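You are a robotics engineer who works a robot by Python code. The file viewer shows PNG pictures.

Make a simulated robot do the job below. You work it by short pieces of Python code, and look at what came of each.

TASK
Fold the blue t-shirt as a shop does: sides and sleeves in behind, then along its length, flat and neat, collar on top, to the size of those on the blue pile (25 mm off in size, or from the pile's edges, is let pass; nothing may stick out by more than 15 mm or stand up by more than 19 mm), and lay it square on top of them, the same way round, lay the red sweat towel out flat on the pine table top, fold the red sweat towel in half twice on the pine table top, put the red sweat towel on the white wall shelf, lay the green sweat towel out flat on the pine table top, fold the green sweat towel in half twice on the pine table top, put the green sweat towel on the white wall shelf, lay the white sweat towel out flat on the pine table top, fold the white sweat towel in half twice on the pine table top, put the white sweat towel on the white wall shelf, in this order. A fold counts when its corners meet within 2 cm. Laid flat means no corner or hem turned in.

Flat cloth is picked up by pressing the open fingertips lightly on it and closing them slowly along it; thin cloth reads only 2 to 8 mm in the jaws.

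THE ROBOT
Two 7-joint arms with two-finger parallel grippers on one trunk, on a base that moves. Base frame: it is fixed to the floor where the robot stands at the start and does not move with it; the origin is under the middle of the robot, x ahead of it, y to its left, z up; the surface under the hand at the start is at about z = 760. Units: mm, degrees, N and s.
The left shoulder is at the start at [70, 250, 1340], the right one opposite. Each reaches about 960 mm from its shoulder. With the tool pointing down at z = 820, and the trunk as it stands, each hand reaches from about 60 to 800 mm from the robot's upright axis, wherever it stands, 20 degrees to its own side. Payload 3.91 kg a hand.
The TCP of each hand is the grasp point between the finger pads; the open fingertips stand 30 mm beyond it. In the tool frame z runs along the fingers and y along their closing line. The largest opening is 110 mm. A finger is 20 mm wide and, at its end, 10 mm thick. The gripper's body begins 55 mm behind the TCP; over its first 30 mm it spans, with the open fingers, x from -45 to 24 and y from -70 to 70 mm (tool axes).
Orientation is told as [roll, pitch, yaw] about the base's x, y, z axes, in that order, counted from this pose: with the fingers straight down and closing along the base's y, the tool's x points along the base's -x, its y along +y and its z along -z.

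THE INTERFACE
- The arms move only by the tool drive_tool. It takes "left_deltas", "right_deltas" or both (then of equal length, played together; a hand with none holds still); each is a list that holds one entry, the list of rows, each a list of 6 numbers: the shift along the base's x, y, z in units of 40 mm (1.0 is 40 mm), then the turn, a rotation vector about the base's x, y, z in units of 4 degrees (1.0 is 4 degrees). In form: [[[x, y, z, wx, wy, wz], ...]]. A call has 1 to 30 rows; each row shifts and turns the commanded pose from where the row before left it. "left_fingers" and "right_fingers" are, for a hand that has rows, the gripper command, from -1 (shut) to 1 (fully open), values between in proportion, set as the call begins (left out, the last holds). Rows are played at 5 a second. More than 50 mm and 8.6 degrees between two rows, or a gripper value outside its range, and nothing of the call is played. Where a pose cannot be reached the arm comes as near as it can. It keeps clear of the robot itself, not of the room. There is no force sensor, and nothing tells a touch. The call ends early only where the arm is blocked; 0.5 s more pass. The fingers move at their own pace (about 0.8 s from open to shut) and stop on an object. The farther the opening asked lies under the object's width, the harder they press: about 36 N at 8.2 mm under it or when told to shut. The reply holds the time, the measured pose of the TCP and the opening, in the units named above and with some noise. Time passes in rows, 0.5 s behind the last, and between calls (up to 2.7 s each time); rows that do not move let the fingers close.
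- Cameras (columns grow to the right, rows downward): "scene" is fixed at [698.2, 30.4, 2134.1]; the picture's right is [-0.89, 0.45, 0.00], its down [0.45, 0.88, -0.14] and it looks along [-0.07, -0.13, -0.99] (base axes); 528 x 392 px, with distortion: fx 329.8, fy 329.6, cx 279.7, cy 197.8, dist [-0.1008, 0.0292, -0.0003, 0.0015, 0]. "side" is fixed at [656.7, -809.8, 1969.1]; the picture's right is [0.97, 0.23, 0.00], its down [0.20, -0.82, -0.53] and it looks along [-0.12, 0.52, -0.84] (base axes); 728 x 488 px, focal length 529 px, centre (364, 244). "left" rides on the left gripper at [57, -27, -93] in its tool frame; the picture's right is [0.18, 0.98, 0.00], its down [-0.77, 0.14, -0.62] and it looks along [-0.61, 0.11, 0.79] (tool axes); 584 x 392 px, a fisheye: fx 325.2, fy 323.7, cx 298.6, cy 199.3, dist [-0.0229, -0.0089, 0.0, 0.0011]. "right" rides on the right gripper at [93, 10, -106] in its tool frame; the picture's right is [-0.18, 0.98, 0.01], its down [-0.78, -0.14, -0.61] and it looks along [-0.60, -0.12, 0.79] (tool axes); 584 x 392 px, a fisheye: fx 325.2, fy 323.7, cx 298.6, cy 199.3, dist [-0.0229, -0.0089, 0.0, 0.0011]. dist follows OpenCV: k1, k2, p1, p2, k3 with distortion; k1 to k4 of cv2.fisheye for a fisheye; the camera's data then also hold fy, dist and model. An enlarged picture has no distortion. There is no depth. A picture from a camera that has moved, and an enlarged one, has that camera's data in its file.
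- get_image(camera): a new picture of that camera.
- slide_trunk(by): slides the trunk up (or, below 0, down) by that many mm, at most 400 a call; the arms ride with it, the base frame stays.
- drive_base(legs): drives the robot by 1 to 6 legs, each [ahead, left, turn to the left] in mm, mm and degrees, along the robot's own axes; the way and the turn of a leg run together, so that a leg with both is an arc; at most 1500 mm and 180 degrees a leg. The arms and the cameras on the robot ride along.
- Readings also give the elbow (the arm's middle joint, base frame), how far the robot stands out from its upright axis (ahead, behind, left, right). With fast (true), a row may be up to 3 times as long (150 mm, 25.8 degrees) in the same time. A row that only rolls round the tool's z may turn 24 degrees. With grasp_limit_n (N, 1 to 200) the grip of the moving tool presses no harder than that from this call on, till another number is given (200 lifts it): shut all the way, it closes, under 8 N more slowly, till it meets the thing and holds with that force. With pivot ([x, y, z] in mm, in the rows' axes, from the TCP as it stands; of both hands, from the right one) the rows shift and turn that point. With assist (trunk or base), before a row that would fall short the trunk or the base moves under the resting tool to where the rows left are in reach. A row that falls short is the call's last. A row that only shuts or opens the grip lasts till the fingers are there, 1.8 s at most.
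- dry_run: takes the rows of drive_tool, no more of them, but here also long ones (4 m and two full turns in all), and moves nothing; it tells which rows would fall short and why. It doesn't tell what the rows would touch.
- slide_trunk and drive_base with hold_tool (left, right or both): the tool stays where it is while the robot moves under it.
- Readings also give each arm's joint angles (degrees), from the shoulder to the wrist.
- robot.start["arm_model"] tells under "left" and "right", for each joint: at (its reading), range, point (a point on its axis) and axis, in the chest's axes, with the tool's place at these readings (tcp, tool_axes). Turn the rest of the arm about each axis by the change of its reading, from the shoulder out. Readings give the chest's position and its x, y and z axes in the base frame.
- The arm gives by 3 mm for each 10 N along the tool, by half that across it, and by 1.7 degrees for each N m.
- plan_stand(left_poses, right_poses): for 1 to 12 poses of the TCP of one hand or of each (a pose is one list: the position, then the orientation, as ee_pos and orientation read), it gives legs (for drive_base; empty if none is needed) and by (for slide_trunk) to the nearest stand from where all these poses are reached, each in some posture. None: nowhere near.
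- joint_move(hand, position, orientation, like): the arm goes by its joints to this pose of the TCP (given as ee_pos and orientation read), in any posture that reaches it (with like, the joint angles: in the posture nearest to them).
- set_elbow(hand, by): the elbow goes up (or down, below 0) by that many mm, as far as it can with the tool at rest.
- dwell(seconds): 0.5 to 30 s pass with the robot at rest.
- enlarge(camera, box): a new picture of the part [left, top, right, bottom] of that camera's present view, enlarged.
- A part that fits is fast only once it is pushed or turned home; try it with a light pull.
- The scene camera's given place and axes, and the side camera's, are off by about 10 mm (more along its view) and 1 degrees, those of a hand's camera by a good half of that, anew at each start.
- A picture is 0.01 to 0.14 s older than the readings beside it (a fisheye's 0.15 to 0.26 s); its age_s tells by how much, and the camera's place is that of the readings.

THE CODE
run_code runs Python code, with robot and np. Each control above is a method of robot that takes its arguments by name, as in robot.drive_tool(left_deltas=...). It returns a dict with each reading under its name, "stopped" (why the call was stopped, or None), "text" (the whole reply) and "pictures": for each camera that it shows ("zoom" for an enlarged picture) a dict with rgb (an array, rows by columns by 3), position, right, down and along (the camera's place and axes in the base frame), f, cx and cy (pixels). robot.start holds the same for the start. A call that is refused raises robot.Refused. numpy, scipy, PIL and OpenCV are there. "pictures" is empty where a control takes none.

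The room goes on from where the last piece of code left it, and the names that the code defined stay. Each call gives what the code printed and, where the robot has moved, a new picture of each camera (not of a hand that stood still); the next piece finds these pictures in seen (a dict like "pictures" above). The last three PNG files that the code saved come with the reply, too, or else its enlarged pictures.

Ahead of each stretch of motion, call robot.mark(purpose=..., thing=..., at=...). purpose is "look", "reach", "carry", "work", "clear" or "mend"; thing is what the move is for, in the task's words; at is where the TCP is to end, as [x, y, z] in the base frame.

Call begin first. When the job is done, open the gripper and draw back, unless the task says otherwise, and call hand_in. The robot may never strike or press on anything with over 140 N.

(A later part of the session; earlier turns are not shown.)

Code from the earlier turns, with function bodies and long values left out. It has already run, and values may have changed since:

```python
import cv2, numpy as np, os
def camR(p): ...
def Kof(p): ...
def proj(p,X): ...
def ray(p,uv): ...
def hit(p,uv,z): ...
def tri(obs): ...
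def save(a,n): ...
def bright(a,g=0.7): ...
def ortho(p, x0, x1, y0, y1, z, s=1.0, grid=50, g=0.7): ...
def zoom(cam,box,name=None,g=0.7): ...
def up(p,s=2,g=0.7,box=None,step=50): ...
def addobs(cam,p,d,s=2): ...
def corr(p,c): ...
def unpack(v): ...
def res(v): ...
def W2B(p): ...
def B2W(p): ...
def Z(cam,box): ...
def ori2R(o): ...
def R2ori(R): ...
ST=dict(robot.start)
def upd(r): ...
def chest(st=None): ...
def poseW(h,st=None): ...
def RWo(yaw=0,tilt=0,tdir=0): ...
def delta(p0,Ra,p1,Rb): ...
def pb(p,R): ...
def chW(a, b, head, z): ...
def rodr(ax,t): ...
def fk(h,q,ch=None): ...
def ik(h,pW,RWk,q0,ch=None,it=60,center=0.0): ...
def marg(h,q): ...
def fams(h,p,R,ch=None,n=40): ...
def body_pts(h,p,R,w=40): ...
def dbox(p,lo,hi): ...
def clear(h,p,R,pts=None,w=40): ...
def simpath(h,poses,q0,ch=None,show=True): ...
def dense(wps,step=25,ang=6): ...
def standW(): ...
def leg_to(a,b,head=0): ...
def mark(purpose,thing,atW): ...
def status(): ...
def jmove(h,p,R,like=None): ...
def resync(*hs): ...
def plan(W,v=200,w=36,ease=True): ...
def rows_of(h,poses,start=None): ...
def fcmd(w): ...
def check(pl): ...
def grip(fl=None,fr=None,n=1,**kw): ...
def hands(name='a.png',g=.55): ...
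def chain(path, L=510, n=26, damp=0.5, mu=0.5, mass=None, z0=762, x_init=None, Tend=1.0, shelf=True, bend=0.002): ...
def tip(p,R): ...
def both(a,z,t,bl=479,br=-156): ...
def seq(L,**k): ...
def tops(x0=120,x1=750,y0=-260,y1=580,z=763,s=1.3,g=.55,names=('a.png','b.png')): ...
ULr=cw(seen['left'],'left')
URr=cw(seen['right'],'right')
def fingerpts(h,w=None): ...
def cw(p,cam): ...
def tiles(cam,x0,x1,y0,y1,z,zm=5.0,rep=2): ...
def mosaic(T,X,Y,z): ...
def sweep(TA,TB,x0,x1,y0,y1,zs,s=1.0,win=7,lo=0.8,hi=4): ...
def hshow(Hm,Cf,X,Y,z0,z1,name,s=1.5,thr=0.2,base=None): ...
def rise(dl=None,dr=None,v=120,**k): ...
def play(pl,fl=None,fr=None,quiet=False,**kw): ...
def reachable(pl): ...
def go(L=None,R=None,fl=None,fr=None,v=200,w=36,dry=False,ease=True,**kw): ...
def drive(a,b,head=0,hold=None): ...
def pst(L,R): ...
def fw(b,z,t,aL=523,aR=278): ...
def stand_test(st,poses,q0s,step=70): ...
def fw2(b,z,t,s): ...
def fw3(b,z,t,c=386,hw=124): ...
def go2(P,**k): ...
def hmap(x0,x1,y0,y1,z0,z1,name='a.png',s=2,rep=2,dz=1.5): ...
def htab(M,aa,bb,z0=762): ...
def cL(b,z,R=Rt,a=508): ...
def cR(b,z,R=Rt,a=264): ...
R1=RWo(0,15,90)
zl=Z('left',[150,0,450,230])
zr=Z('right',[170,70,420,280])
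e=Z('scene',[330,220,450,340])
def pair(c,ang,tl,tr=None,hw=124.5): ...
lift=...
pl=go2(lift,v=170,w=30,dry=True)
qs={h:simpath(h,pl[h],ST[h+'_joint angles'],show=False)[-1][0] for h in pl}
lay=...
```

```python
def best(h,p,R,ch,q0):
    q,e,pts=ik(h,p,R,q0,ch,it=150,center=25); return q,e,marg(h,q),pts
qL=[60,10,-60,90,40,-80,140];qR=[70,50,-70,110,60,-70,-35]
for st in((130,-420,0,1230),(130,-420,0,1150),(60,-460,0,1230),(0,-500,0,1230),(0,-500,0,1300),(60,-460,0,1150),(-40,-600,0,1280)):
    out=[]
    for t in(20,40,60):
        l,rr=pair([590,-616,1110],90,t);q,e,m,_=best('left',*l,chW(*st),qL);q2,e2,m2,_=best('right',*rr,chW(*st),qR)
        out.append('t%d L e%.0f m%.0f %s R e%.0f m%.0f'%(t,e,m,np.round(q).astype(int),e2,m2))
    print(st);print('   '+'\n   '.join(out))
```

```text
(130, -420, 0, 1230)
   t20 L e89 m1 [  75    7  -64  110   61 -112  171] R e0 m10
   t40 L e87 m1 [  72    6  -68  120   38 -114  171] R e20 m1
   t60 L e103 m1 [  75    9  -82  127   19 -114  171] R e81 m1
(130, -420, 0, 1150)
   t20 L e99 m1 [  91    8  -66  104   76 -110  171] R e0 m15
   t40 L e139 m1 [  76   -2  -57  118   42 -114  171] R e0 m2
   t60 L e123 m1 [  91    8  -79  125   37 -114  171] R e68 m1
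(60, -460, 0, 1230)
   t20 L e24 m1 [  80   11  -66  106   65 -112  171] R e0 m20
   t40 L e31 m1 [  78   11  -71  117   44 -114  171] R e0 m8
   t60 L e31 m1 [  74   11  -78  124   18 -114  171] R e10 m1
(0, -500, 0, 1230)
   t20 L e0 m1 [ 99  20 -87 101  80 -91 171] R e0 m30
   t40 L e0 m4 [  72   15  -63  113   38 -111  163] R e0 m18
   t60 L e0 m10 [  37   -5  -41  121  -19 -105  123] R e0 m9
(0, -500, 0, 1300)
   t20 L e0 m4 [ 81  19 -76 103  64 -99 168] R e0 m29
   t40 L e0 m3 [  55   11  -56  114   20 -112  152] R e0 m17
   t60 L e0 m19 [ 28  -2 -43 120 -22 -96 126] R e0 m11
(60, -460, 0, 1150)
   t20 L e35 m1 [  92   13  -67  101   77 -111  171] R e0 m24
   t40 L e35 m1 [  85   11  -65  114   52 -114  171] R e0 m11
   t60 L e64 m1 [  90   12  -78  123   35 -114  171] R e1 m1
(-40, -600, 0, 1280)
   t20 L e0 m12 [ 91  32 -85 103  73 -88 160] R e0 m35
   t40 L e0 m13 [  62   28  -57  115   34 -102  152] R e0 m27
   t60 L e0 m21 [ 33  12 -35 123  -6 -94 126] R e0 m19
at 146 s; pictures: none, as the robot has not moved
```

```python
lay=[pair([595,-616,1110],90,62,30),pair([690,-616,1005],90,60,28),pair([770,-616,925],90,58,26),pair([845,-616,855],90,44,25),pair([893,-616,815],90,26,24)]
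for st in((30,-490,0,1150),(30,-490,-6,1150),(40,-480,-6,1200),(30,-490,-6,1100),(50,-475,-5,1230),(20,-500,-8,1180)):
    print(st)
    for i,(h,q0) in enumerate((('left',[37,-5,-41,121,-19,-105,123]),('right',qR))):
        q,e,m,_=best(h,*lay[0][i],chW(*st),q0)
        o=simpath(h,dense([p[i] for p in lay],30,6),q,chW(*st)); print('    err',[round(x[1]) for x in o[::3]],'marg',[round(x[2]) for x in o[::3]],'j4',[round(x[0][3]) for x in o[::4]],'j2',[round(x[0][1]) for x in o[::4]],'elbz',[round(x[3][2]) for x in o[::4]])
```

```text
(30, -490, 0, 1150)
left err 0 margin 1 clear shelf/wall/table [16.6 71.  36.9] q end [ 71.1  -9.6 -53.8  26.4  33.1 -66.9 123.1] elbow [ 470.6 -320.2 1035.5]
    err [0, 0, 0, 0, 0, 0] marg [1, 11, 23, 25, 24, 19] j4 [123, 112, 97, 75, 26] j2 [-13, -2, 2, 1, -10] elbz [881, 866, 868, 910, 1036]
right err 0 margin 23 clear shelf/wall/table [143.8  70.6  84.2] q end [ 75.2  23.2 -80.6  48.1  66.7 -62.1 -62.2] elbow [ 460.1 -876.9 1059.9]
    err [0, 0, 0, 0, 0, 0] marg [23, 31, 40, 44, 48, 50] j4 [121, 110, 94, 74, 48] j2 [58, 53, 45, 36, 23] elbz [1236, 1195, 1146, 1097, 1060]
(30, -490, -6, 1150)
left err 0 margin 1 clear shelf/wall/table [21.5 71.  14.3] q end [ 64.6   0.9 -46.6  42.6  26.6 -74.8 126.2] elbow [ 486.9 -292.9  992.2]
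    err [0, 0, 0, 0, 0, 0] marg [1, 10, 21, 28, 29, 27] j4 [127, 117, 103, 81, 43] j2 [-15, -2, 5, 6, 1] elbz [864, 843, 847, 885, 992]
right err 0 margin 28 clear shelf/wall/table [143.8  70.6  84.2] q end [ 76.3  10.9 -79.8  35.7  67.8 -60.9 -69. ] elbow [ 447.9 -839.6 1061.6]
    err [0, 0, 0, 0, 0, 0] marg [28, 36, 41, 45, 49, 39] j4 [116, 105, 88, 66, 36] j2 [49, 44, 36, 26, 11] elbz [1251, 1203, 1148, 1095, 1062]
(40, -480, -6, 1200)
left err 0 margin 6 clear shelf/wall/table [20.1 71.  38.4] q end [ 61.   -1.1 -45.5  40.1  23.  -70.6 126.7] elbow [ 484.7 -295.  1020. ]
    err [0, 0, 0, 0, 0, 0] marg [6, 16, 25, 27, 27, 25] j4 [128, 117, 101, 80, 40] j2 [-12, -1, 4, 4, -1] elbz [879, 866, 873, 912, 1020]
right err 0 margin 23 clear shelf/wall/table [143.8  70.6  84.2] q end [ 72.   11.4 -78.3  35.   65.3 -57.4 -69.7] elbow [ 449.6 -832.1 1083.7]
    err [0, 0, 0, 0, 0, 0] marg [23, 32, 44, 48, 50, 39] j4 [121, 108, 90, 67, 35] j2 [52, 46, 38, 27, 11] elbz [1267, 1219, 1164, 1114, 1084]
(30, -490, -6, 1100)
left err 11 margin 1 clear shelf/wall/table [21.5 71.  -7.8] q end [ 68.1   2.4 -48.5  46.   30.2 -79.4 127.2] elbow [ 496.7 -283.6  964.2]
    err [11, 0, 0, 0, 0, 0] marg [1, 5, 15, 26, 29, 28] j4 [125, 117, 104, 83, 46] j2 [-22, -4, 5, 6, 2] elbz [847, 822, 823, 860, 964]
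right err 0 margin 30 clear shelf/wall/table [143.8  70.6  84.2] q end [ 80.4  12.9 -81.6  39.7  70.3 -64.5 -67.2] elbow [ 449.7 -853.2 1039.2]
    err [0, 0, 0, 0, 0, 0] marg [30, 35, 39, 43, 46, 40] j4 [113, 103, 88, 68, 40] j2 [48, 43, 36, 26, 13] elbz [1229, 1184, 1130, 1077, 1039]
(50, -475, -5, 1230)
left err 0 margin 9 clear shelf/wall/table [14.2 71.  55.5] q end [ 59.5  -3.3 -46.2  37.4  21.6 -67.4 127.2] elbow [ 484.1 -297.5 1041.1]
    err [0, 0, 0, 0, 0, 0] marg [9, 19, 25, 26, 25, 23] j4 [128, 116, 100, 78, 37] j2 [-11, -1, 3, 2, -3] elbz [891, 884, 892, 931, 1041]
right err 0 margin 20 clear shelf/wall/table [143.8  70.6  84.2] q end [ 69.   14.3 -77.8  38.2  63.3 -55.8 -67.9] elbow [ 454.1 -839.3 1095.8]
    err [0, 0, 0, 0, 0, 0] marg [20, 30, 42, 49, 52, 42] j4 [124, 111, 92, 69, 38] j2 [56, 49, 40, 29, 14] elbz [1274, 1228, 1175, 1126, 1096]
(20, -500, -8, 1180)
left err 0 margin 5 clear shelf/wall/table [21.5 71.  26.6] q end [ 62.1   2.6 -42.9  41.1  23.8 -72.1 124.2] elbow [ 478.5 -305.3 1006.9]
    err [0, 0, 0, 0, 0, 0] marg [5, 14, 25, 30, 30, 28] j4 [129, 118, 102, 81, 41] j2 [-11, 1, 7, 7, 3] elbz [870, 855, 861, 899, 1007]
right err 0 margin 10 clear shelf/wall/table [143.8  70.6  84.2] q end [ 75.7  -3.  -75.3  12.3  68.6 -55.7 -81.5] elbow [ 440.3 -768.5 1088.9]
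    err [0, 0, 0, 0, 0, 0] marg [29, 38, 43, 47, 42, 30] j4 [115, 102, 84, 59, 12] j2 [45, 39, 31, 19, -3] elbz [1269, 1217, 1158, 1106, 1089]
at 146 s; pictures: none, as the robot has not moved
```

```python
def hitA(p,uv,a):
    d=ray(p,uv)[0];o=p['position'];return o+d*(a-o[0])/d[0]
print('bracket R cam',hitA(URr,(62,250),992),hitA(URr,(90,238),992),'L cam',hitA(ULr,(556,232),992),hitA(ULr,(528,209),992))
lift=[pair([392,390,990],0,10),pair([420,325,1105],6,14,10),pair([460,330,1150],32,30,12),pair([470,333,1165],65,48,18),pair([467,333,1165],95,60,26)]
pl=go2(lift,v=170,w=32,dry=True)
```

```text
bracket R cam [ 992.   184.  1083.2] [992.  206.6 983.7] L cam [ 992.   194.8 1096.6] [992.  200.2 984.7]
left err 0 margin 8 clear shelf/wall/table [149.6 377.4 176.5] q end [  25.7   -3.1  -44.4  127.2  -29.7 -104.1  123.9] elbow [164.6 641.1 986. ]
right err 0 margin 13 clear shelf/wall/table [225.6 487.4 171.7] q end [ 96.6  54.7 -94.1 123.   70.3 -77.5 -24. ] elbow [ 224.1 -137.2 1368. ]
rows 25 dry: every row is in reach
at 146 s; pictures: scene, side
```

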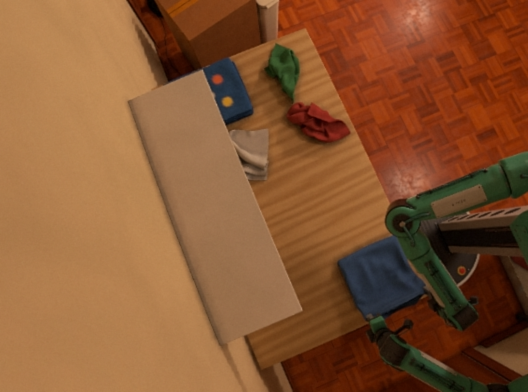

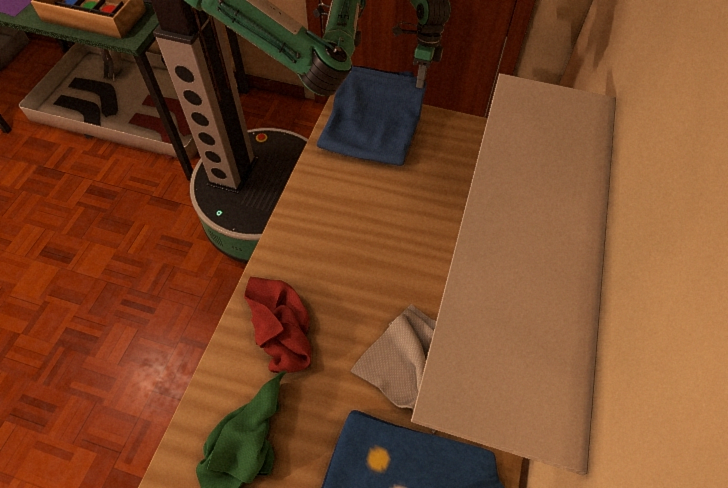

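```python
status()
import inspect
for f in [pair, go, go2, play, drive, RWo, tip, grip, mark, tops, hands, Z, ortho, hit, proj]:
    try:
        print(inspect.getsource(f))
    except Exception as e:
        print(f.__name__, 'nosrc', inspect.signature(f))
print(type(pl), len(pl))
```

```text
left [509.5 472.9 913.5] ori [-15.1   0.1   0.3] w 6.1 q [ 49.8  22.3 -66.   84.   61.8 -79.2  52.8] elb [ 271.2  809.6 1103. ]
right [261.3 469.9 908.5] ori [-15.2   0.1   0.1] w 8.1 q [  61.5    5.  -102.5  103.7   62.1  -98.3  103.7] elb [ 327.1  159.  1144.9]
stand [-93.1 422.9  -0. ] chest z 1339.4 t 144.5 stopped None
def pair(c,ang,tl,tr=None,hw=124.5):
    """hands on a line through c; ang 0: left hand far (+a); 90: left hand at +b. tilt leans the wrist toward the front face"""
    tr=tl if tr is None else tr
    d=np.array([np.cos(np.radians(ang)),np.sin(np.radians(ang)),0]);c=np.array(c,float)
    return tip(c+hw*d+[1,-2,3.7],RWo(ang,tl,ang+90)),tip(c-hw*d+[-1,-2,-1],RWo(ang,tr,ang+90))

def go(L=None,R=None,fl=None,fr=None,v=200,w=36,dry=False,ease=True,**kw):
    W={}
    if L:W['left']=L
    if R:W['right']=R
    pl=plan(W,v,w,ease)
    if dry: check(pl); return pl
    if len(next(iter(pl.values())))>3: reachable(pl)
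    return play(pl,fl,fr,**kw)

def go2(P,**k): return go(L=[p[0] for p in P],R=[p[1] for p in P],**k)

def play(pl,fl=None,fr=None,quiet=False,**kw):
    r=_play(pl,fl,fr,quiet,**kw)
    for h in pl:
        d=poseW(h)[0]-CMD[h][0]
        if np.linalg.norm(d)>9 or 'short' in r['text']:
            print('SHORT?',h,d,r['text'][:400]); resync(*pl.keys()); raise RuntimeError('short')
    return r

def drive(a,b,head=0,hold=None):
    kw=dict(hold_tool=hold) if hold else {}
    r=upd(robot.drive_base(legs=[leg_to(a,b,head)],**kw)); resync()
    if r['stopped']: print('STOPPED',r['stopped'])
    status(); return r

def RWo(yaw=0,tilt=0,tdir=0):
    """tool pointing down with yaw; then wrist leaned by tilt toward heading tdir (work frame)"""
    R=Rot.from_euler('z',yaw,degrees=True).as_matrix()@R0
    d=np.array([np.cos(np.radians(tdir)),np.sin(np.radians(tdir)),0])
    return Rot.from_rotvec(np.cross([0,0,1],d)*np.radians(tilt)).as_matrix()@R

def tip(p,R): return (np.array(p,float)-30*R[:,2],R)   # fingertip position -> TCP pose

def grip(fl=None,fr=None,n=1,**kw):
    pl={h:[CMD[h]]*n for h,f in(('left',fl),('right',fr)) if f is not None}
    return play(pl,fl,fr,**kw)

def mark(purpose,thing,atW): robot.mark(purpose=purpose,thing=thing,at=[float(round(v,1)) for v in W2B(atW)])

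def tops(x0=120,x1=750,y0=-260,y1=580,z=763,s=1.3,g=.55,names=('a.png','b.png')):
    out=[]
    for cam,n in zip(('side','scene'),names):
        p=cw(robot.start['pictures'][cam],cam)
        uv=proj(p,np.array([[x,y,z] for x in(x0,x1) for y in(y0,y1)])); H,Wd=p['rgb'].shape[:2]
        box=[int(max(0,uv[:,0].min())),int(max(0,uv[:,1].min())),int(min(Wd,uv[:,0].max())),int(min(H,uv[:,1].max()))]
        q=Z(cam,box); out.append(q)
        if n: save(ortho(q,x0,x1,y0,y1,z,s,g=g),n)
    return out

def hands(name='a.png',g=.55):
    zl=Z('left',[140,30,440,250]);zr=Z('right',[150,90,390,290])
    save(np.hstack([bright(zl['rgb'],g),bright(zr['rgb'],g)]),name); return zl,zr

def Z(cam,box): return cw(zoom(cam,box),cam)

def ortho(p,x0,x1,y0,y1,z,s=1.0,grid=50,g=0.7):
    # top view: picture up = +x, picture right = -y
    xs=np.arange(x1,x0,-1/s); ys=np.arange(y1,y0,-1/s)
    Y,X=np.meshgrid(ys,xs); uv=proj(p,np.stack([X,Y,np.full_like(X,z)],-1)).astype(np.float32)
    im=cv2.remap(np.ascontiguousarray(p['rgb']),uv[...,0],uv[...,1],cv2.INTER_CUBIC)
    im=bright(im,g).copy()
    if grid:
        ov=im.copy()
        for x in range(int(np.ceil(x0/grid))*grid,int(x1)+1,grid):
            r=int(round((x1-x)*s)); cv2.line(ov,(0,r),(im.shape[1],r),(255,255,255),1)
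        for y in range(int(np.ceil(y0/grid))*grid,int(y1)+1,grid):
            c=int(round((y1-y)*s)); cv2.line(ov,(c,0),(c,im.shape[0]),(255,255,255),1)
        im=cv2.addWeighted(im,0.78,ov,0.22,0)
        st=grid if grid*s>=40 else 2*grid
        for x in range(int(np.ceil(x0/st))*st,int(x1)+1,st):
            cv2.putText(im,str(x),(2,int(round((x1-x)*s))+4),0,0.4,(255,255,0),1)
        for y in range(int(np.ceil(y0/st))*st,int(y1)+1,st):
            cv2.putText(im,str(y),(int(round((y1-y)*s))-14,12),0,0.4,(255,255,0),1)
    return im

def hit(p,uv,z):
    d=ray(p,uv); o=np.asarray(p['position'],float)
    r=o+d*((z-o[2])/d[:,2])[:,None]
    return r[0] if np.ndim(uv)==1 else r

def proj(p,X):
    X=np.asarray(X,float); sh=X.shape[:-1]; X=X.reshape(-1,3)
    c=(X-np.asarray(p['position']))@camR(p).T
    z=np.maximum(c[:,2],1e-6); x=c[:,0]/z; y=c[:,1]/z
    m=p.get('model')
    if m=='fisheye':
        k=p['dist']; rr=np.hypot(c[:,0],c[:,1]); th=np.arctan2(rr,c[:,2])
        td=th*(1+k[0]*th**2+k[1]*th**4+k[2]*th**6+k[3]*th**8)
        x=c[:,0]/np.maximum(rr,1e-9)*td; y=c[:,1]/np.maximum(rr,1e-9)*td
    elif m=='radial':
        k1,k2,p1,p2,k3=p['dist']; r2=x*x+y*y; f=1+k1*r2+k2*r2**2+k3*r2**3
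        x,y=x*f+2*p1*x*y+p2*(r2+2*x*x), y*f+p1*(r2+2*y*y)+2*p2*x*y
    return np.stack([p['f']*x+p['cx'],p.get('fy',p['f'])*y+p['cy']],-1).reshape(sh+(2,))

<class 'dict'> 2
at 146 s; pictures: none, as the robot has not moved
```

```python
mark('carry','blue t-shirt',[467,458,1195])
play(pl)
status()
a,b=tops(120,900,-100,650,z=900,s=1.0,names=(None,None))
save(np.hstack([bright(cv2.resize(a['rgb'],(640,int(640*a['rgb'].shape[0]/a['rgb'].shape[1]))),.6)]),'a.png')
```

```text
left [ 430.9  452.5 1184.3] dev [-0.4 -0.3  0.6] 0.4deg w 6.0 q [  46.   13.  -62.  128.   -9. -114.  152.] elb [ 269.  746. 1074.]
right [ 464.   206.3 1190.5] dev [ 0.3  0.5 -0.5] 0.1deg w 7.7 q [ 94.  54. -91. 124.  70. -79. -24.] elb [ 226. -138. 1359.]
t 151.8 chest z 1339.5
left [ 430.9  452.5 1184.3] ori [-60.2   0.2  95.3] w 6.0 q [  46.3   13.   -61.6  128.1   -9.2 -113.9  151.9] elb [ 269.5  746.3 1074. ]
right [ 464.   206.3 1190.5] ori [-26.1  -0.1  95. ] w 7.7 q [ 94.4  54.3 -91.2 123.6  69.5 -79.3 -23.5] elb [ 225.8 -138.3 1359. ]
stand [-93.1 422.9  -0. ] chest z 1339.5 t 151.8 stopped None
at 152 s; pictures: scene, right, left, side, a.png
```

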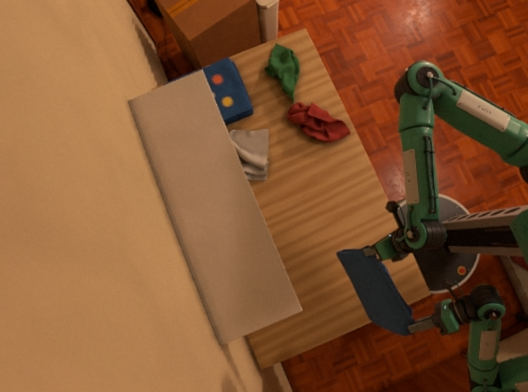

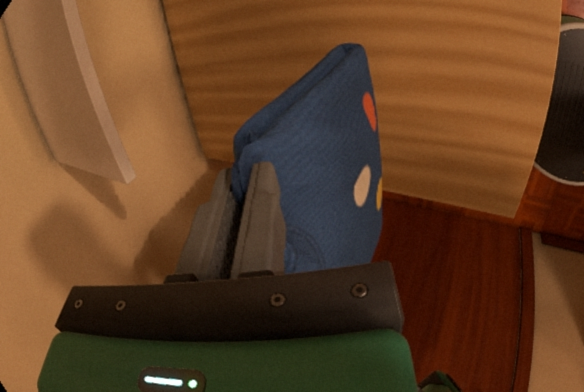

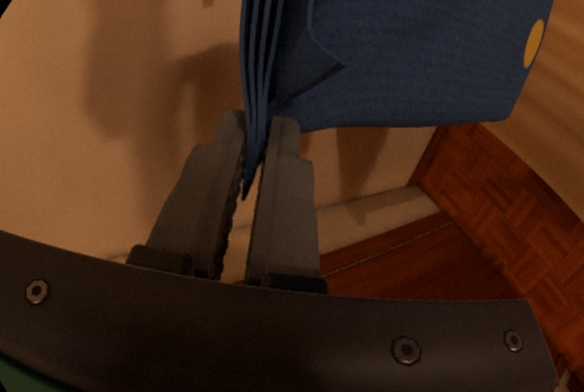

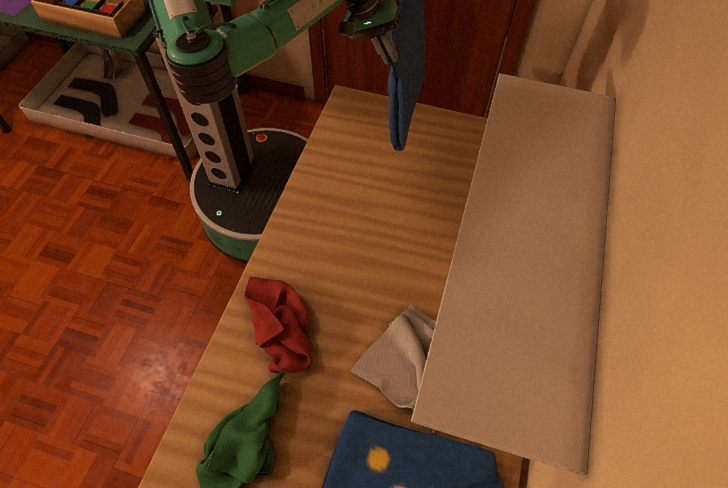

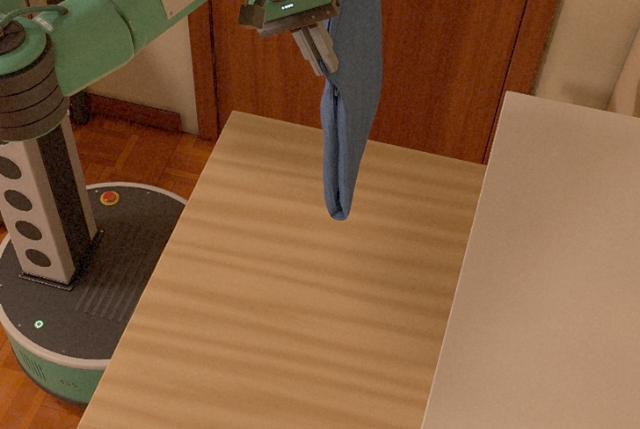

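```python
zs=Z('scene',[130,0,400,130]); save(bright(zs['rgb'],.6),'a.png')
zr=Z('right',[200,20,440,280]); save(bright(zr['rgb'],.6),'b.png')
zd=Z('side',[340,0,460,170]); save(bright(zd['rgb'],.6),'c.png')
print(zr['rgb'].shape, zd['rgb'].shape)
```

```text
(584, 584, 3) (488, 728, 3)
at 152 s; pictures: a.png, b.png, c.png
```

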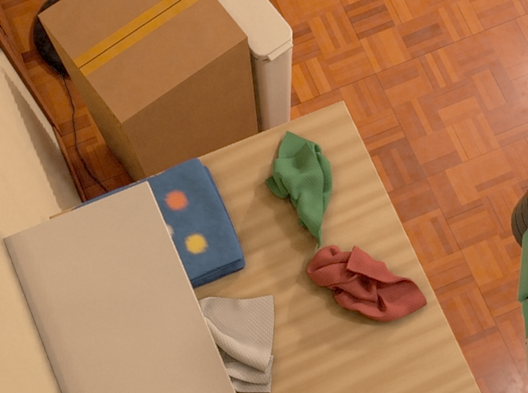

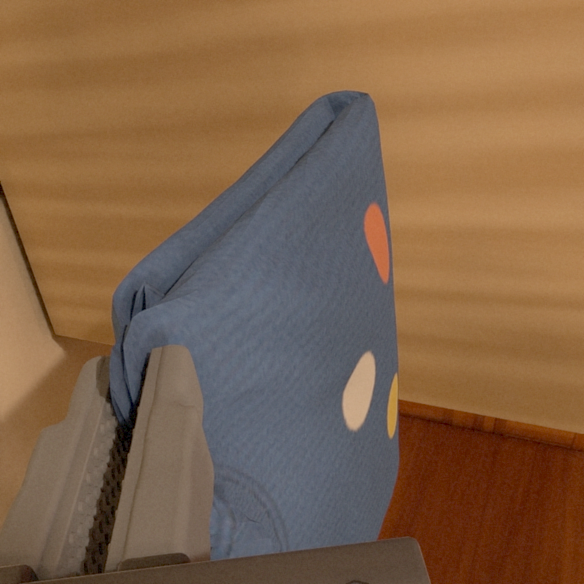

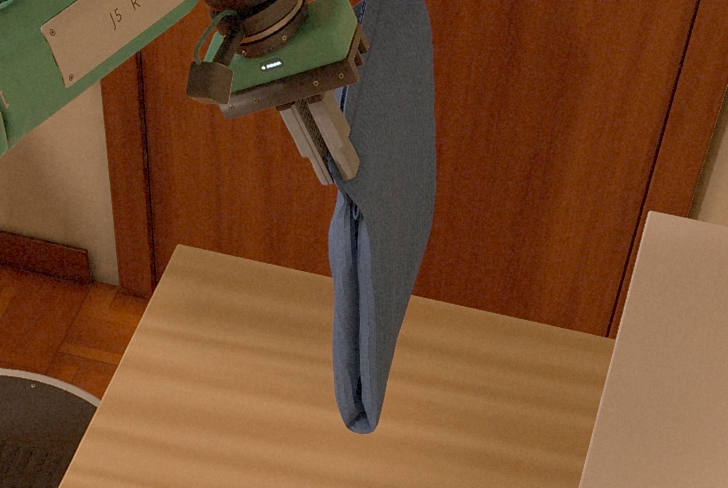

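```python
print(tri([(zr,(350,92)),(zd,(360,430))]))
for uv in [(290,45),(250,40),(122,122),(268,58)]:
    print(uv,[np.round(hit(zs,uv,z)[:2]).tolist() for z in (600,760,900,1100,1300)])
```

```text
(array([514. , 210.3, 873.5]), [array([-0.3,  0.3]), array([-0.2,  0.1])])
(290, 45) [[228.0, -1086.0], [278.0, -963.0], [321.0, -856.0], [383.0, -703.0], [445.0, -550.0]]
(250, 40) [[324.0, -1143.0], [363.0, -1014.0], [398.0, -902.0], [447.0, -741.0], [497.0, -581.0]]
(122, 122) [[736.0, -1052.0], [732.0, -933.0], [729.0, -829.0], [725.0, -680.0], [720.0, -531.0]]
(268, 58) [[299.0, -1073.0], [341.0, -952.0], [378.0, -846.0], [431.0, -694.0], [483.0, -543.0]]
at 152 s; pictures: none, as the robot has not moved
```

```python
zl=Z('left',[400,0,584,184]); zc=Z('scene',[320,235,440,345])
save(bright(zl['rgb'],.6),'a.png'); save(bright(zc['rgb'],.5),'b.png')
qL=ST['left']['joints'] if isinstance(ST.get('left'),dict) and 'joints' in ST['left'] else None
print([k for k in ST.keys()])
```

```text
['stopped', 'text', 'time_s', 'left_ee_pos', 'left_orientation', 'left_grip_width', 'left_joint angles', 'left_elbow', 'right_ee_pos', 'right_orientation', 'right_grip_width', 'right_joint angles', 'right_elbow', 'trunk travel left (down, up)', 'robot x, y, heading', 'stands out', 'chest position', 'chest axes', 'pictures', 'arm_model', "left joints allow a turn about the tool's z of", "right joints allow a turn about the tool's z of", 'right hand out of reach, approached as far as the arm can']
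at 152 s; pictures: a.png, b.png
```

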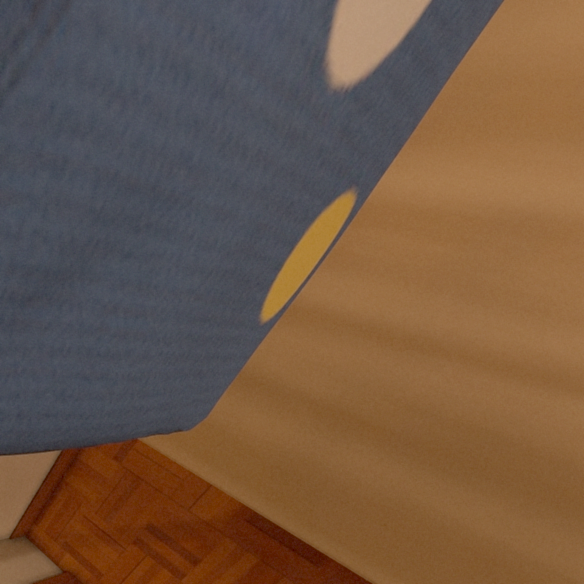

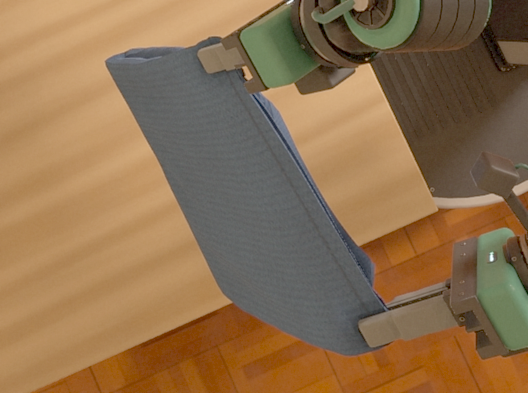

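```python
print(hit(zl,(205,425),880), hit(zc,(228,298),880), hit(zc,(108,62),880), tri([(zl,(205,425)),(zc,(228,298))]))
qL=ST['left_joint angles'];qR=ST['right_joint angles']
for a0,zt in [(10,1260),(10,1230),(25,1260),(25,1230),(45,1260),(45,1230),(45,1200)]:
    print('---',a0,zt)
    st=pair([a0+550,-616,1165-1339.5+zt],90,60,26)
    lay=[st,pair([560,-616,1075],90,62,30),pair([690,-616,1000],90,60,28),pair([770,-616,925],90,58,26),pair([845,-616,855],90,44,25),pair([893,-616,815],90,30,24)]
    ch=chW(a0,-478,-5,zt)
    for i,(h,q) in enumerate((('left',qL),('right',qR))):
        o=simpath(h,dense([p[i] for p in lay]),q,ch)
        print('   errs',[int(x[1]) for x in o][::2],'min elbow z',min(x[3][2] for x in o).round())
```

```text
[474.6 460.5 880. ] [508.3 481.7 880. ] [524.5 203.6 880. ] (array([497.1, 486.4, 821.5]), [array([-17.8,  13.4]), array([ -3.5, -12.5])])
--- 10 1260
left err 14 margin 7 clear shelf/wall/table [15.3 72.  70.5] q end [ 63.1  -8.3 -45.6  19.9  19.6 -53.2 124.7] elbow [ 447.8 -335.7 1095.5]
   errs [0, 0, 0, 0, 0, 0, 0, 0, 0, 0, 0] min elbow z 898.0
right err 28 margin 1 clear shelf/wall/table [142.9  70.6  84.2] q end [ 70.3  -2.7 -73.8   3.   70.9 -48.1 -88.7] elbow [ 433.5 -725.3 1132.8]
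   errs [0, 0, 0, 0, 0, 0, 0, 0, 0, 0, 0] min elbow z 1124.0
--- 10 1230
left err 0 margin 7 clear shelf/wall/table [12.7 72.  51.6] q end [ 66.2  -9.1 -45.4  17.8  21.9 -54.3 123.2] elbow [ 455.  -341.3 1085.9]
   errs [0, 0, 0, 0, 0, 0, 0, 0, 0, 0, 0] min elbow z 880.0
right err 20 margin 16 clear shelf/wall/table [144.   70.6  84.2] q end [ 71.1   4.3 -76.7  18.   68.4 -52.7 -79.5] elbow [ 432.2 -774.4 1106.7]
   errs [0, 0, 0, 0, 0, 0, 0, 0, 0, 0, 0] min elbow z 1107.0
--- 25 1260
left err 0 margin 7 clear shelf/wall/table [11.5 72.  65.2] q end [ 61.9  -7.7 -45.1  22.7  19.  -54.6 125.4] elbow [ 460.6 -330.8 1088. ]
   errs [0, 0, 0, 0, 0, 0, 0, 0, 0, 0, 0] min elbow z 893.0
right err 10 margin 15 clear shelf/wall/table [144.   70.6  84.2] q end [ 68.7   3.8 -73.9  16.9  65.8 -50.5 -80.2] elbow [ 442.4 -770.7 1121.8]
   errs [0, 0, 0, 0, 0, 0, 0, 0, 0, 0, 0] min elbow z 1119.0
--- 25 1230
left err 0 margin 7 clear shelf/wall/table [19.8 72.  46. ] q end [ 61.7  -5.1 -46.4  30.4  20.2 -60.3 126.6] elbow [ 463.6 -313.1 1055. ]
   errs [0, 0, 0, 0, 0, 0, 0, 0, 0, 0, 0] min elbow z 874.0
right err 0 margin 17 clear shelf/wall/table [144.   70.6  84.2] q end [ 70.7   5.7 -74.3  20.7  65.8 -53.3 -78.3] elbow [ 445.5 -784.  1105.2]
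   errs [0, 0, 0, 0, 0, 0, 0, 0, 0, 0, 0, 0] min elbow z 1103.0
--- 45 1260
left err 0 margin 7 clear shelf/wall/table [19.  72.  57.9] q end [ 56.9  -3.8 -45.4  35.7  16.8 -60.8 128.5] elbow [ 469.6 -303.  1055.6]
   errs [0, 0, 0, 0, 0, 0, 0, 0, 0, 0, 0, 0] min elbow z 886.0
right err 0 margin 14 clear shelf/wall/table [144.   70.6  84.2] q end [ 67.2   9.9 -75.4  29.6  62.7 -52.6 -72.5] elbow [ 452.  -812.4 1113. ]
   errs [0, 0, 0, 0, 0, 0, 0, 0, 0, 0, 0, 0] min elbow z 1113.0
--- 45 1230
left err 0 margin 7 clear shelf/wall/table [24.6 72.  38.1] q end [ 57.6  -2.1 -46.   40.8  18.  -65.3 129. ] elbow [ 473.7 -291.9 1028.9]
   errs [0, 0, 0, 0, 0, 0, 0, 0, 0, 0, 0, 0] min elbow z 866.0
right err 0 margin 14 clear shelf/wall/table [144.   70.6  84.2] q end [ 69.2  12.8 -77.1  35.6  63.3 -55.6 -69.2] elbow [ 452.3 -832.1 1096.3]
   errs [0, 0, 0, 0, 0, 0, 0, 0, 0, 0, 0, 0] min elbow z 1096.0
--- 45 1200
left err 0 margin 7 clear shelf/wall/table [24.6 72.  19.4] q end [ 58.7  -0.8 -46.5  44.8  19.4 -69.2 129.4] elbow [ 478.8 -283.4 1005.4]
   errs [0, 0, 0, 0, 0, 0, 0, 0, 0, 0, 0, 0] min elbow z 847.0
right err 0 margin 14 clear shelf/wall/table [144.   70.6  84.2] q end [ 71.4  14.9 -78.6  40.   64.4 -58.1 -67. ] elbow [ 453.2 -846.7 1081.5]
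   errs [0, 0, 0, 0, 0, 0, 0, 0, 0, 0, 0, 0] min elbow z 1081.0
at 152 s; pictures: none, as the robot has not moved
```

```python
for a0,zt in [(45,1260),(45,1280),(35,1270)]:
    print('---',a0,zt)
    st=pair([a0+550,-616,1165-1339.5+zt],90,60,26)
    lay=[st,pair([566,-616,1078],90,62,30),pair([690,-616,1005],90,60,28),pair([770,-616,925],90,58,26),pair([845,-616,855],90,44,25),pair([893,-616,815],90,30,24)]
    ch=chW(a0,-478,-5,zt)
    for i,(h,q) in enumerate((('left',qL),('right',qR))):
        o=simpath(h,dense([p[i] for p in lay]),q,ch)
        if i==0:
            for x in o[::2]: print('   ',np.round(x[3]),np.round(x[0]),np.round(x[4]))
```

```text
--- 45 1260
left err 0 margin 7 clear shelf/wall/table [19.  72.  60.5] q end [ 56.9  -3.8 -45.4  35.7  16.8 -60.8 128.5] elbow [ 469.6 -303.  1055.6]
    [ 364. -238.  934.] [  33.    4.  -50.  127.  -21. -108.  134.] [111. 381. 106.]
    [ 266. -298.  888.] [  18.   -6.  -45.  130.  -37. -100.  120.] [141. 411.  60.]
    [ 278. -283.  890.] [ 20.  -4. -41. 124. -32. -94. 123.] [100. 369.  62.]
    [ 299. -264.  897.] [ 23.  -1. -40. 118. -27. -90. 127.] [ 68. 328.  69.]
    [ 319. -251.  906.] [ 25.   2. -39. 110. -23. -85. 130.] [ 62. 286.  78.]
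    [ 327. -244.  910.] [ 27.   3. -39. 104. -22. -79. 133.] [ 39. 254.  82.]
    [ 335. -244.  915.] [ 28.   3. -38.  96. -20. -74. 134.] [ 46. 221.  87.]
    [ 354. -247.  926.] [ 31.   3. -38.  88. -17. -70. 135.] [ 49. 189.  98.]
    [ 381. -251.  946.] [ 36.   2. -38.  78. -10. -69. 135.] [ 44. 156. 118.]
    [ 410. -259.  972.] [ 42.   2. -40.  67.  -3. -67. 135.] [ 28. 124. 108.]
    [ 450. -280. 1021.] [ 51.  -1. -43.  49.  10. -64. 132.] [25. 89. 91.]
right err 0 margin 15 clear shelf/wall/table [144.   70.6  84.2] q end [ 67.2   9.9 -75.4  29.6  62.7 -52.6 -72.5] elbow [ 452.1 -812.4 1113. ]
--- 45 1280
left err 0 margin 7 clear shelf/wall/table [13.8 72.  74.3] q end [ 56.8  -5.2 -44.9  31.3  16.  -57.3 128. ] elbow [ 467.6 -312.5 1075.8]
    [ 364. -238.  954.] [  33.    4.  -50.  127.  -21. -108.  134.] [112. 381. 126.]
    [ 255. -285.  902.] [ 16.  -4. -45. 129. -37. -97. 122.] [141. 411.  74.]
    [ 266. -274.  905.] [ 18.  -2. -42. 123. -32. -91. 125.] [100. 369.  77.]
    [ 287. -258.  912.] [ 21.   0. -40. 117. -28. -87. 128.] [ 68. 328.  84.]
    [ 308. -247.  920.] [ 24.   2. -39. 109. -24. -82. 131.] [ 62. 286.  92.]
    [ 316. -243.  924.] [ 25.   3. -39. 102. -23. -77. 133.] [ 39. 254.  96.]
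    [ 326. -244.  930.] [ 27.   3. -38.  94. -22. -71. 135.] [ 46. 221. 102.]
    [ 346. -248.  941.] [ 30.   2. -37.  86. -18. -68. 136.] [ 49. 189. 113.]
    [ 374. -254.  962.] [ 35.   2. -38.  76. -11. -67. 136.] [ 44. 156. 128.]
    [ 405. -262.  988.] [ 41.   1. -40.  65.  -4. -64. 135.] [ 28. 124. 108.]
    [ 447. -286. 1038.] [ 50.  -2. -43.  46.   9. -61. 132.] [23. 89. 91.]
right err 0 margin 15 clear shelf/wall/table [144.   70.6  84.2] q end [ 66.2   7.3 -73.9  24.   62.8 -50.3 -75.7] elbow [ 452.8 -794.3 1125.9]
--- 35 1270
left err 0 margin 7 clear shelf/wall/table [12.9 72.  70. ] q end [ 59.2  -6.3 -45.1  27.5  17.5 -56.2 126.9] elbow [ 464.3 -320.3 1080.7]
    [ 354. -238.  944.] [  33.    4.  -50.  127.  -21. -108.  134.] [121. 391. 116.]
    [ 260. -288.  898.] [ 19.  -4. -44. 129. -35. -98. 122.] [141. 411.  70.]
    [ 271. -275.  901.] [ 20.  -2. -41. 122. -31. -93. 124.] [100. 369.  73.]
    [ 291. -259.  908.] [ 23.   0. -40. 116. -27. -88. 128.] [ 68. 328.  80.]
    [ 311. -248.  917.] [ 26.   2. -39. 108. -23. -83. 131.] [ 62. 286.  89.]
    [ 319. -243.  921.] [ 27.   3. -39. 101. -21. -77. 133.] [ 39. 254.  93.]
    [ 328. -244.  926.] [ 28.   3. -38.  94. -20. -72. 135.] [ 46. 221.  98.]
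    [ 347. -249.  938.] [ 32.   2. -38.  85. -17. -68. 136.] [ 49. 189. 110.]
    [ 375. -254.  960.] [ 37.   2. -38.  75. -10. -67. 135.] [ 44. 156. 128.]
    [ 404. -264.  987.] [ 43.   1. -40.  63.  -3. -64. 135.] [ 28. 124. 108.]
    [ 445. -289. 1039.] [ 52.  -2. -43.  44.  10. -61. 131.] [23. 89. 91.]
right err 0 margin 15 clear shelf/wall/table [144.   70.6  84.2] q end [ 67.9   4.  -72.7  17.   64.6 -49.8 -80.2] elbow [ 450.5 -771.7 1126.9]
at 152 s; pictures: none, as the robot has not moved
```

```python
mark('carry','blue t-shirt',[570,-492,1185])
r=drive(42,-478,-5)
zd=Z('side',[200,200,560,488]); save(bright(zd['rgb'],.6),'a.png')
```

```text
left [ 566.1 -500.2 1183.8] ori [-60.   -0.2  90. ] w 5.4 q [  46.3   13.   -61.6  128.1   -8.9 -113.8  151.5] elb [ 430.7 -192.  1075.1]
right [ 576.7 -748.2 1190.3] ori [-26.2  -0.2  89.9] w 7.7 q [ 94.5  54.3 -91.2 123.8  69.5 -79.4 -23.4] elb [  310.3 -1070.9  1359.1]
stand [  40.7 -483.6   -5. ] chest z 1339.3 t 157.4 stopped None
at 158 s; pictures: scene, right, left, side, a.png
```

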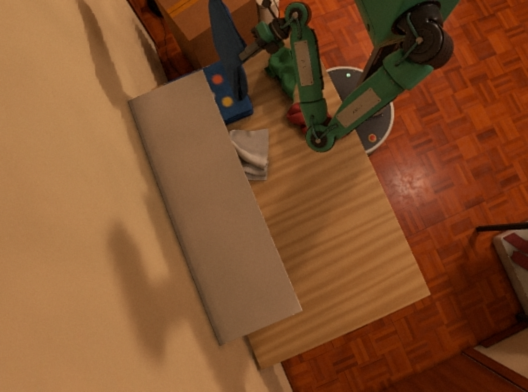

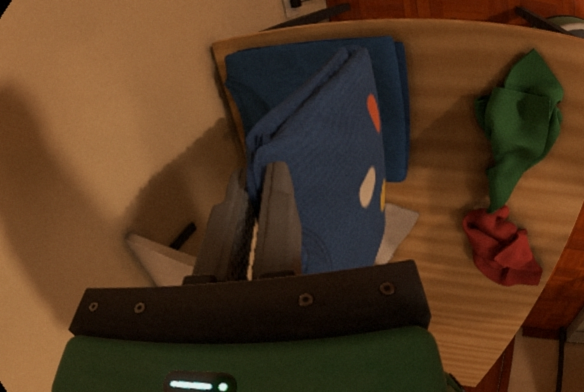

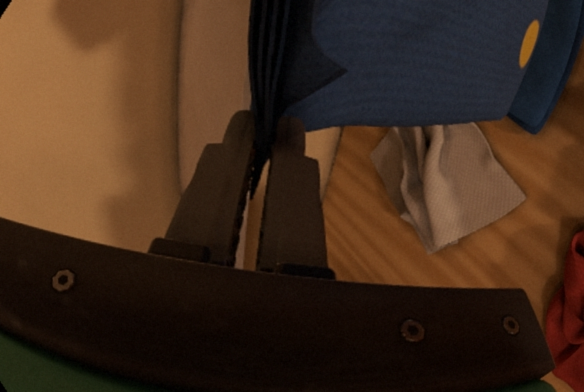

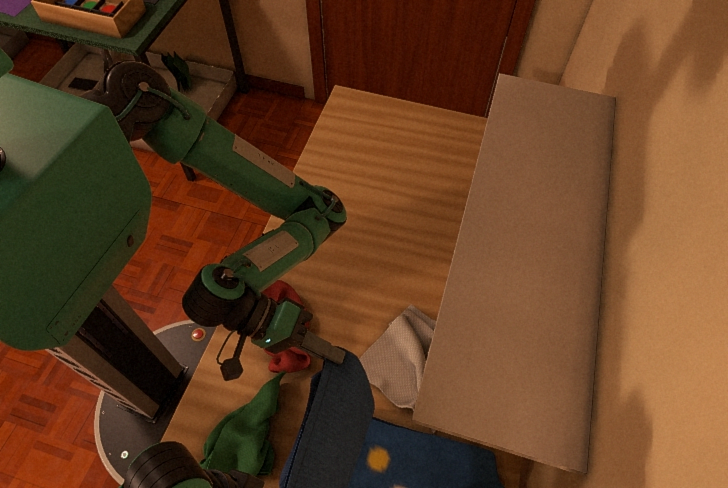

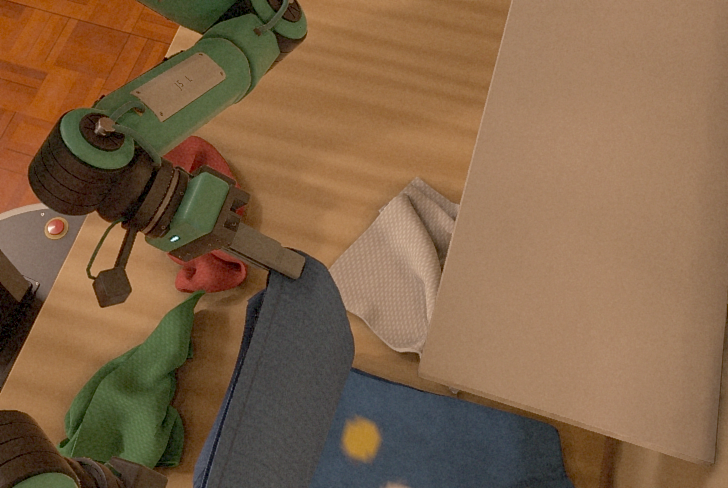

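```python
zl=Z('left',[170,40,370,240]); zr=Z('right',[200,0,440,240])
save(bright(zl['rgb'],.45),'a.png'); save(bright(zr['rgb'],.5),'b.png')
save(ortho(zr,540,990,-820,-420,790,1.6,g=.5),'c.png')
print(ST['left_grip_width'],ST['right_grip_width'])
```

```text
5.4 7.7
at 158 s; pictures: a.png, b.png, c.png
```

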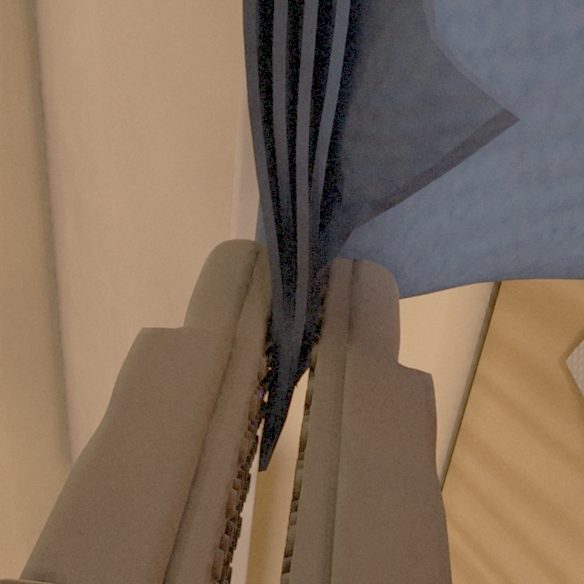

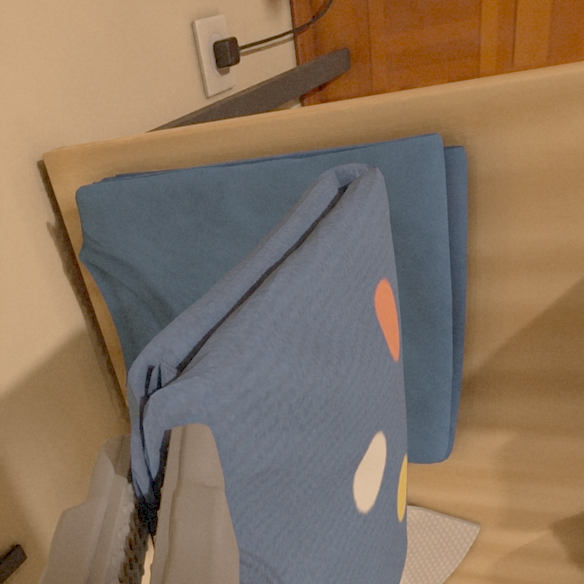

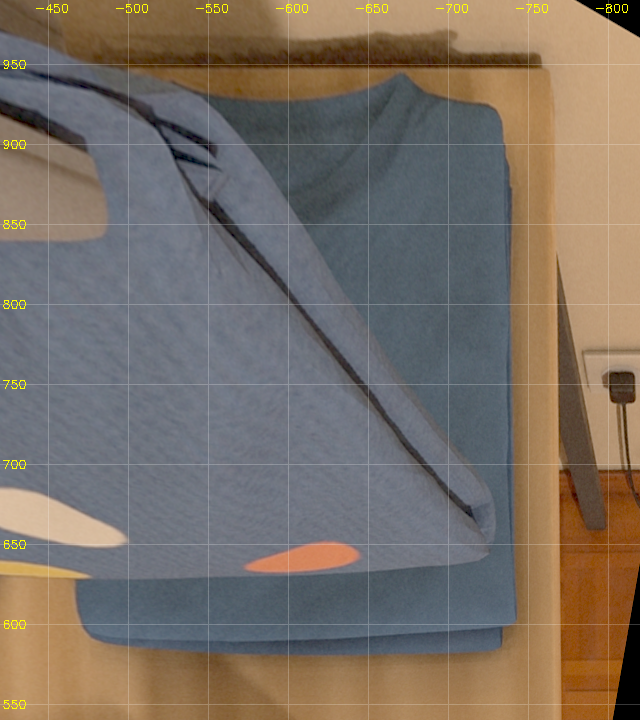

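```python
print('right bottom corner',hit(zr,(358,163),873))
zl2=Z('left',[360,0,584,224]); save(bright(zl2['rgb'],.5),'a.png')
save(ortho(zl2,520,760,-600,-360,790,2.5,g=.5),'b.png')
zd=Z('side',[280,300,400,420]); im=bright(zd['rgb'],.6).copy()
for P in fingerpts('left'):
    u=proj(zd,P); cv2.circle(im,tuple(int(x) for x in u),3,(255,0,0),-1)
save(im,'c.png')
```

```text
right bottom corner [ 630.1 -747.5  873. ]
at 158 s; pictures: a.png, b.png, c.png
```

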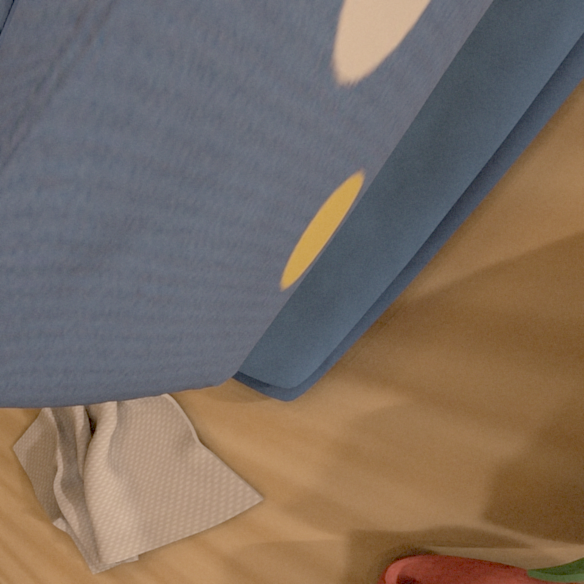

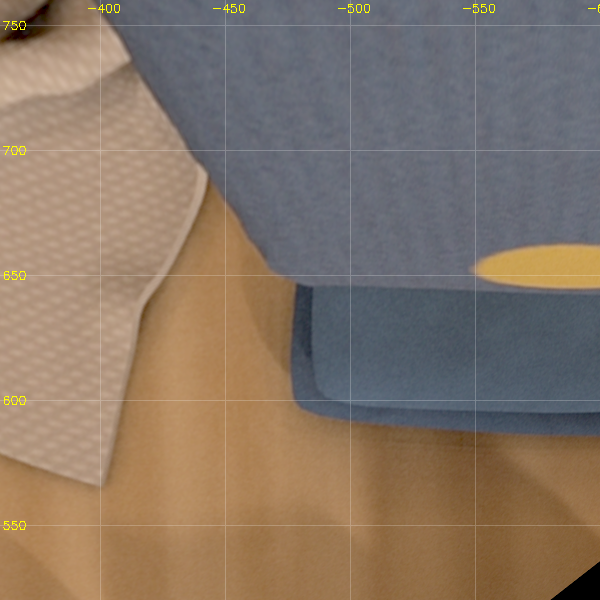

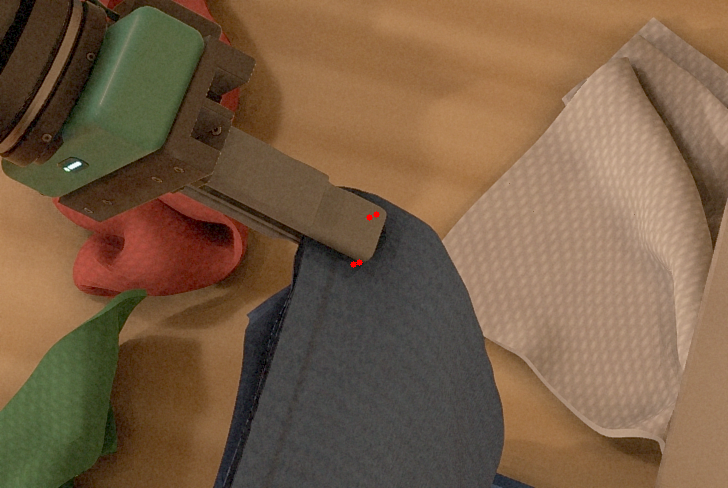

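```python
print(tri([(zr,(447,462)),(zl2,(290,388))]))
mark('carry','blue t-shirt',[690,-497,1055])
seg=[pair([558,-624,1098],90,61,28),pair([600,-623,1076],90,61,29),pair([712,-620,1030],90,60,28)]
pl=go2(seg,v=130,w=25,dry=True)
```

```text
(array([ 591.2, -492.9,  819.6]), [array([-6. ,  0.6]), array([7.9, 2.1])])
left err 0 margin 8 clear shelf/wall/table [ 31.8 264.  121.6] q end [ 23.    2.7 -38.5 104.1 -24.6 -76.4 133.3] elbow [ 305.1 -247.8  977.3]
right err 0 margin 15 clear shelf/wall/table [158.8 254.5 295.3] q end [ 74.5  43.2 -86.2  99.2  54.6 -68.3 -33.4] elbow [  361.4 -1020.9  1259.5]
rows 11 dry: every row is in reach
at 158 s; pictures: scene, side
```

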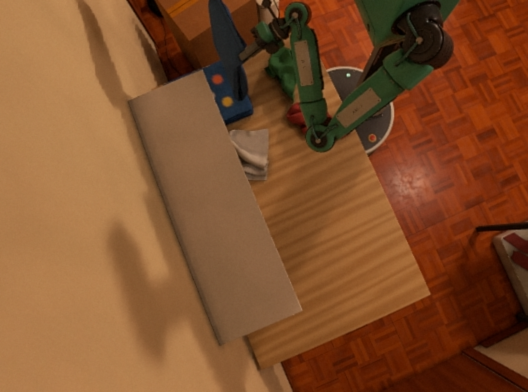

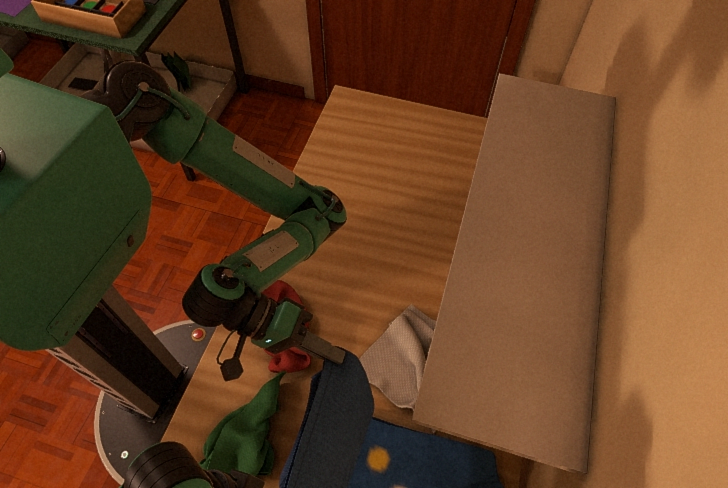

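```python
go2([pair([560,-624,1090],90,61,28)],v=100,w=25)
zr=Z('right',[200,0,440,240]); zl2=Z('left',[360,0,584,224])
save(np.hstack([bright(zl2['rgb'],.5),bright(zr['rgb'],.5)]),'a.png')
save(np.hstack([ortho(zl2,540,740,-620,-420,803,2.5,g=.5),ortho(zr,540,740,-800,-600,803,2.5,g=.5)]),'b.png')
```

```text
left [ 535.3 -501.5 1108.7] dev [0.6 0.  0.5] 0.3deg w 5.4 q [  24.    9.  -58.  128.  -28. -102.  142.] elb [ 312. -206.  983.]
right [ 544.5 -749.1 1115.3] dev [-0.4  1.4 -0.2] 0.5deg w 7.7 q [ 87.  57. -96. 129.  56. -75. -17.] elb [  295. -1081.  1325.]
t 159.5 chest z 1339.7
at 160 s; pictures: scene, right, left, side, a.png, b.png
```

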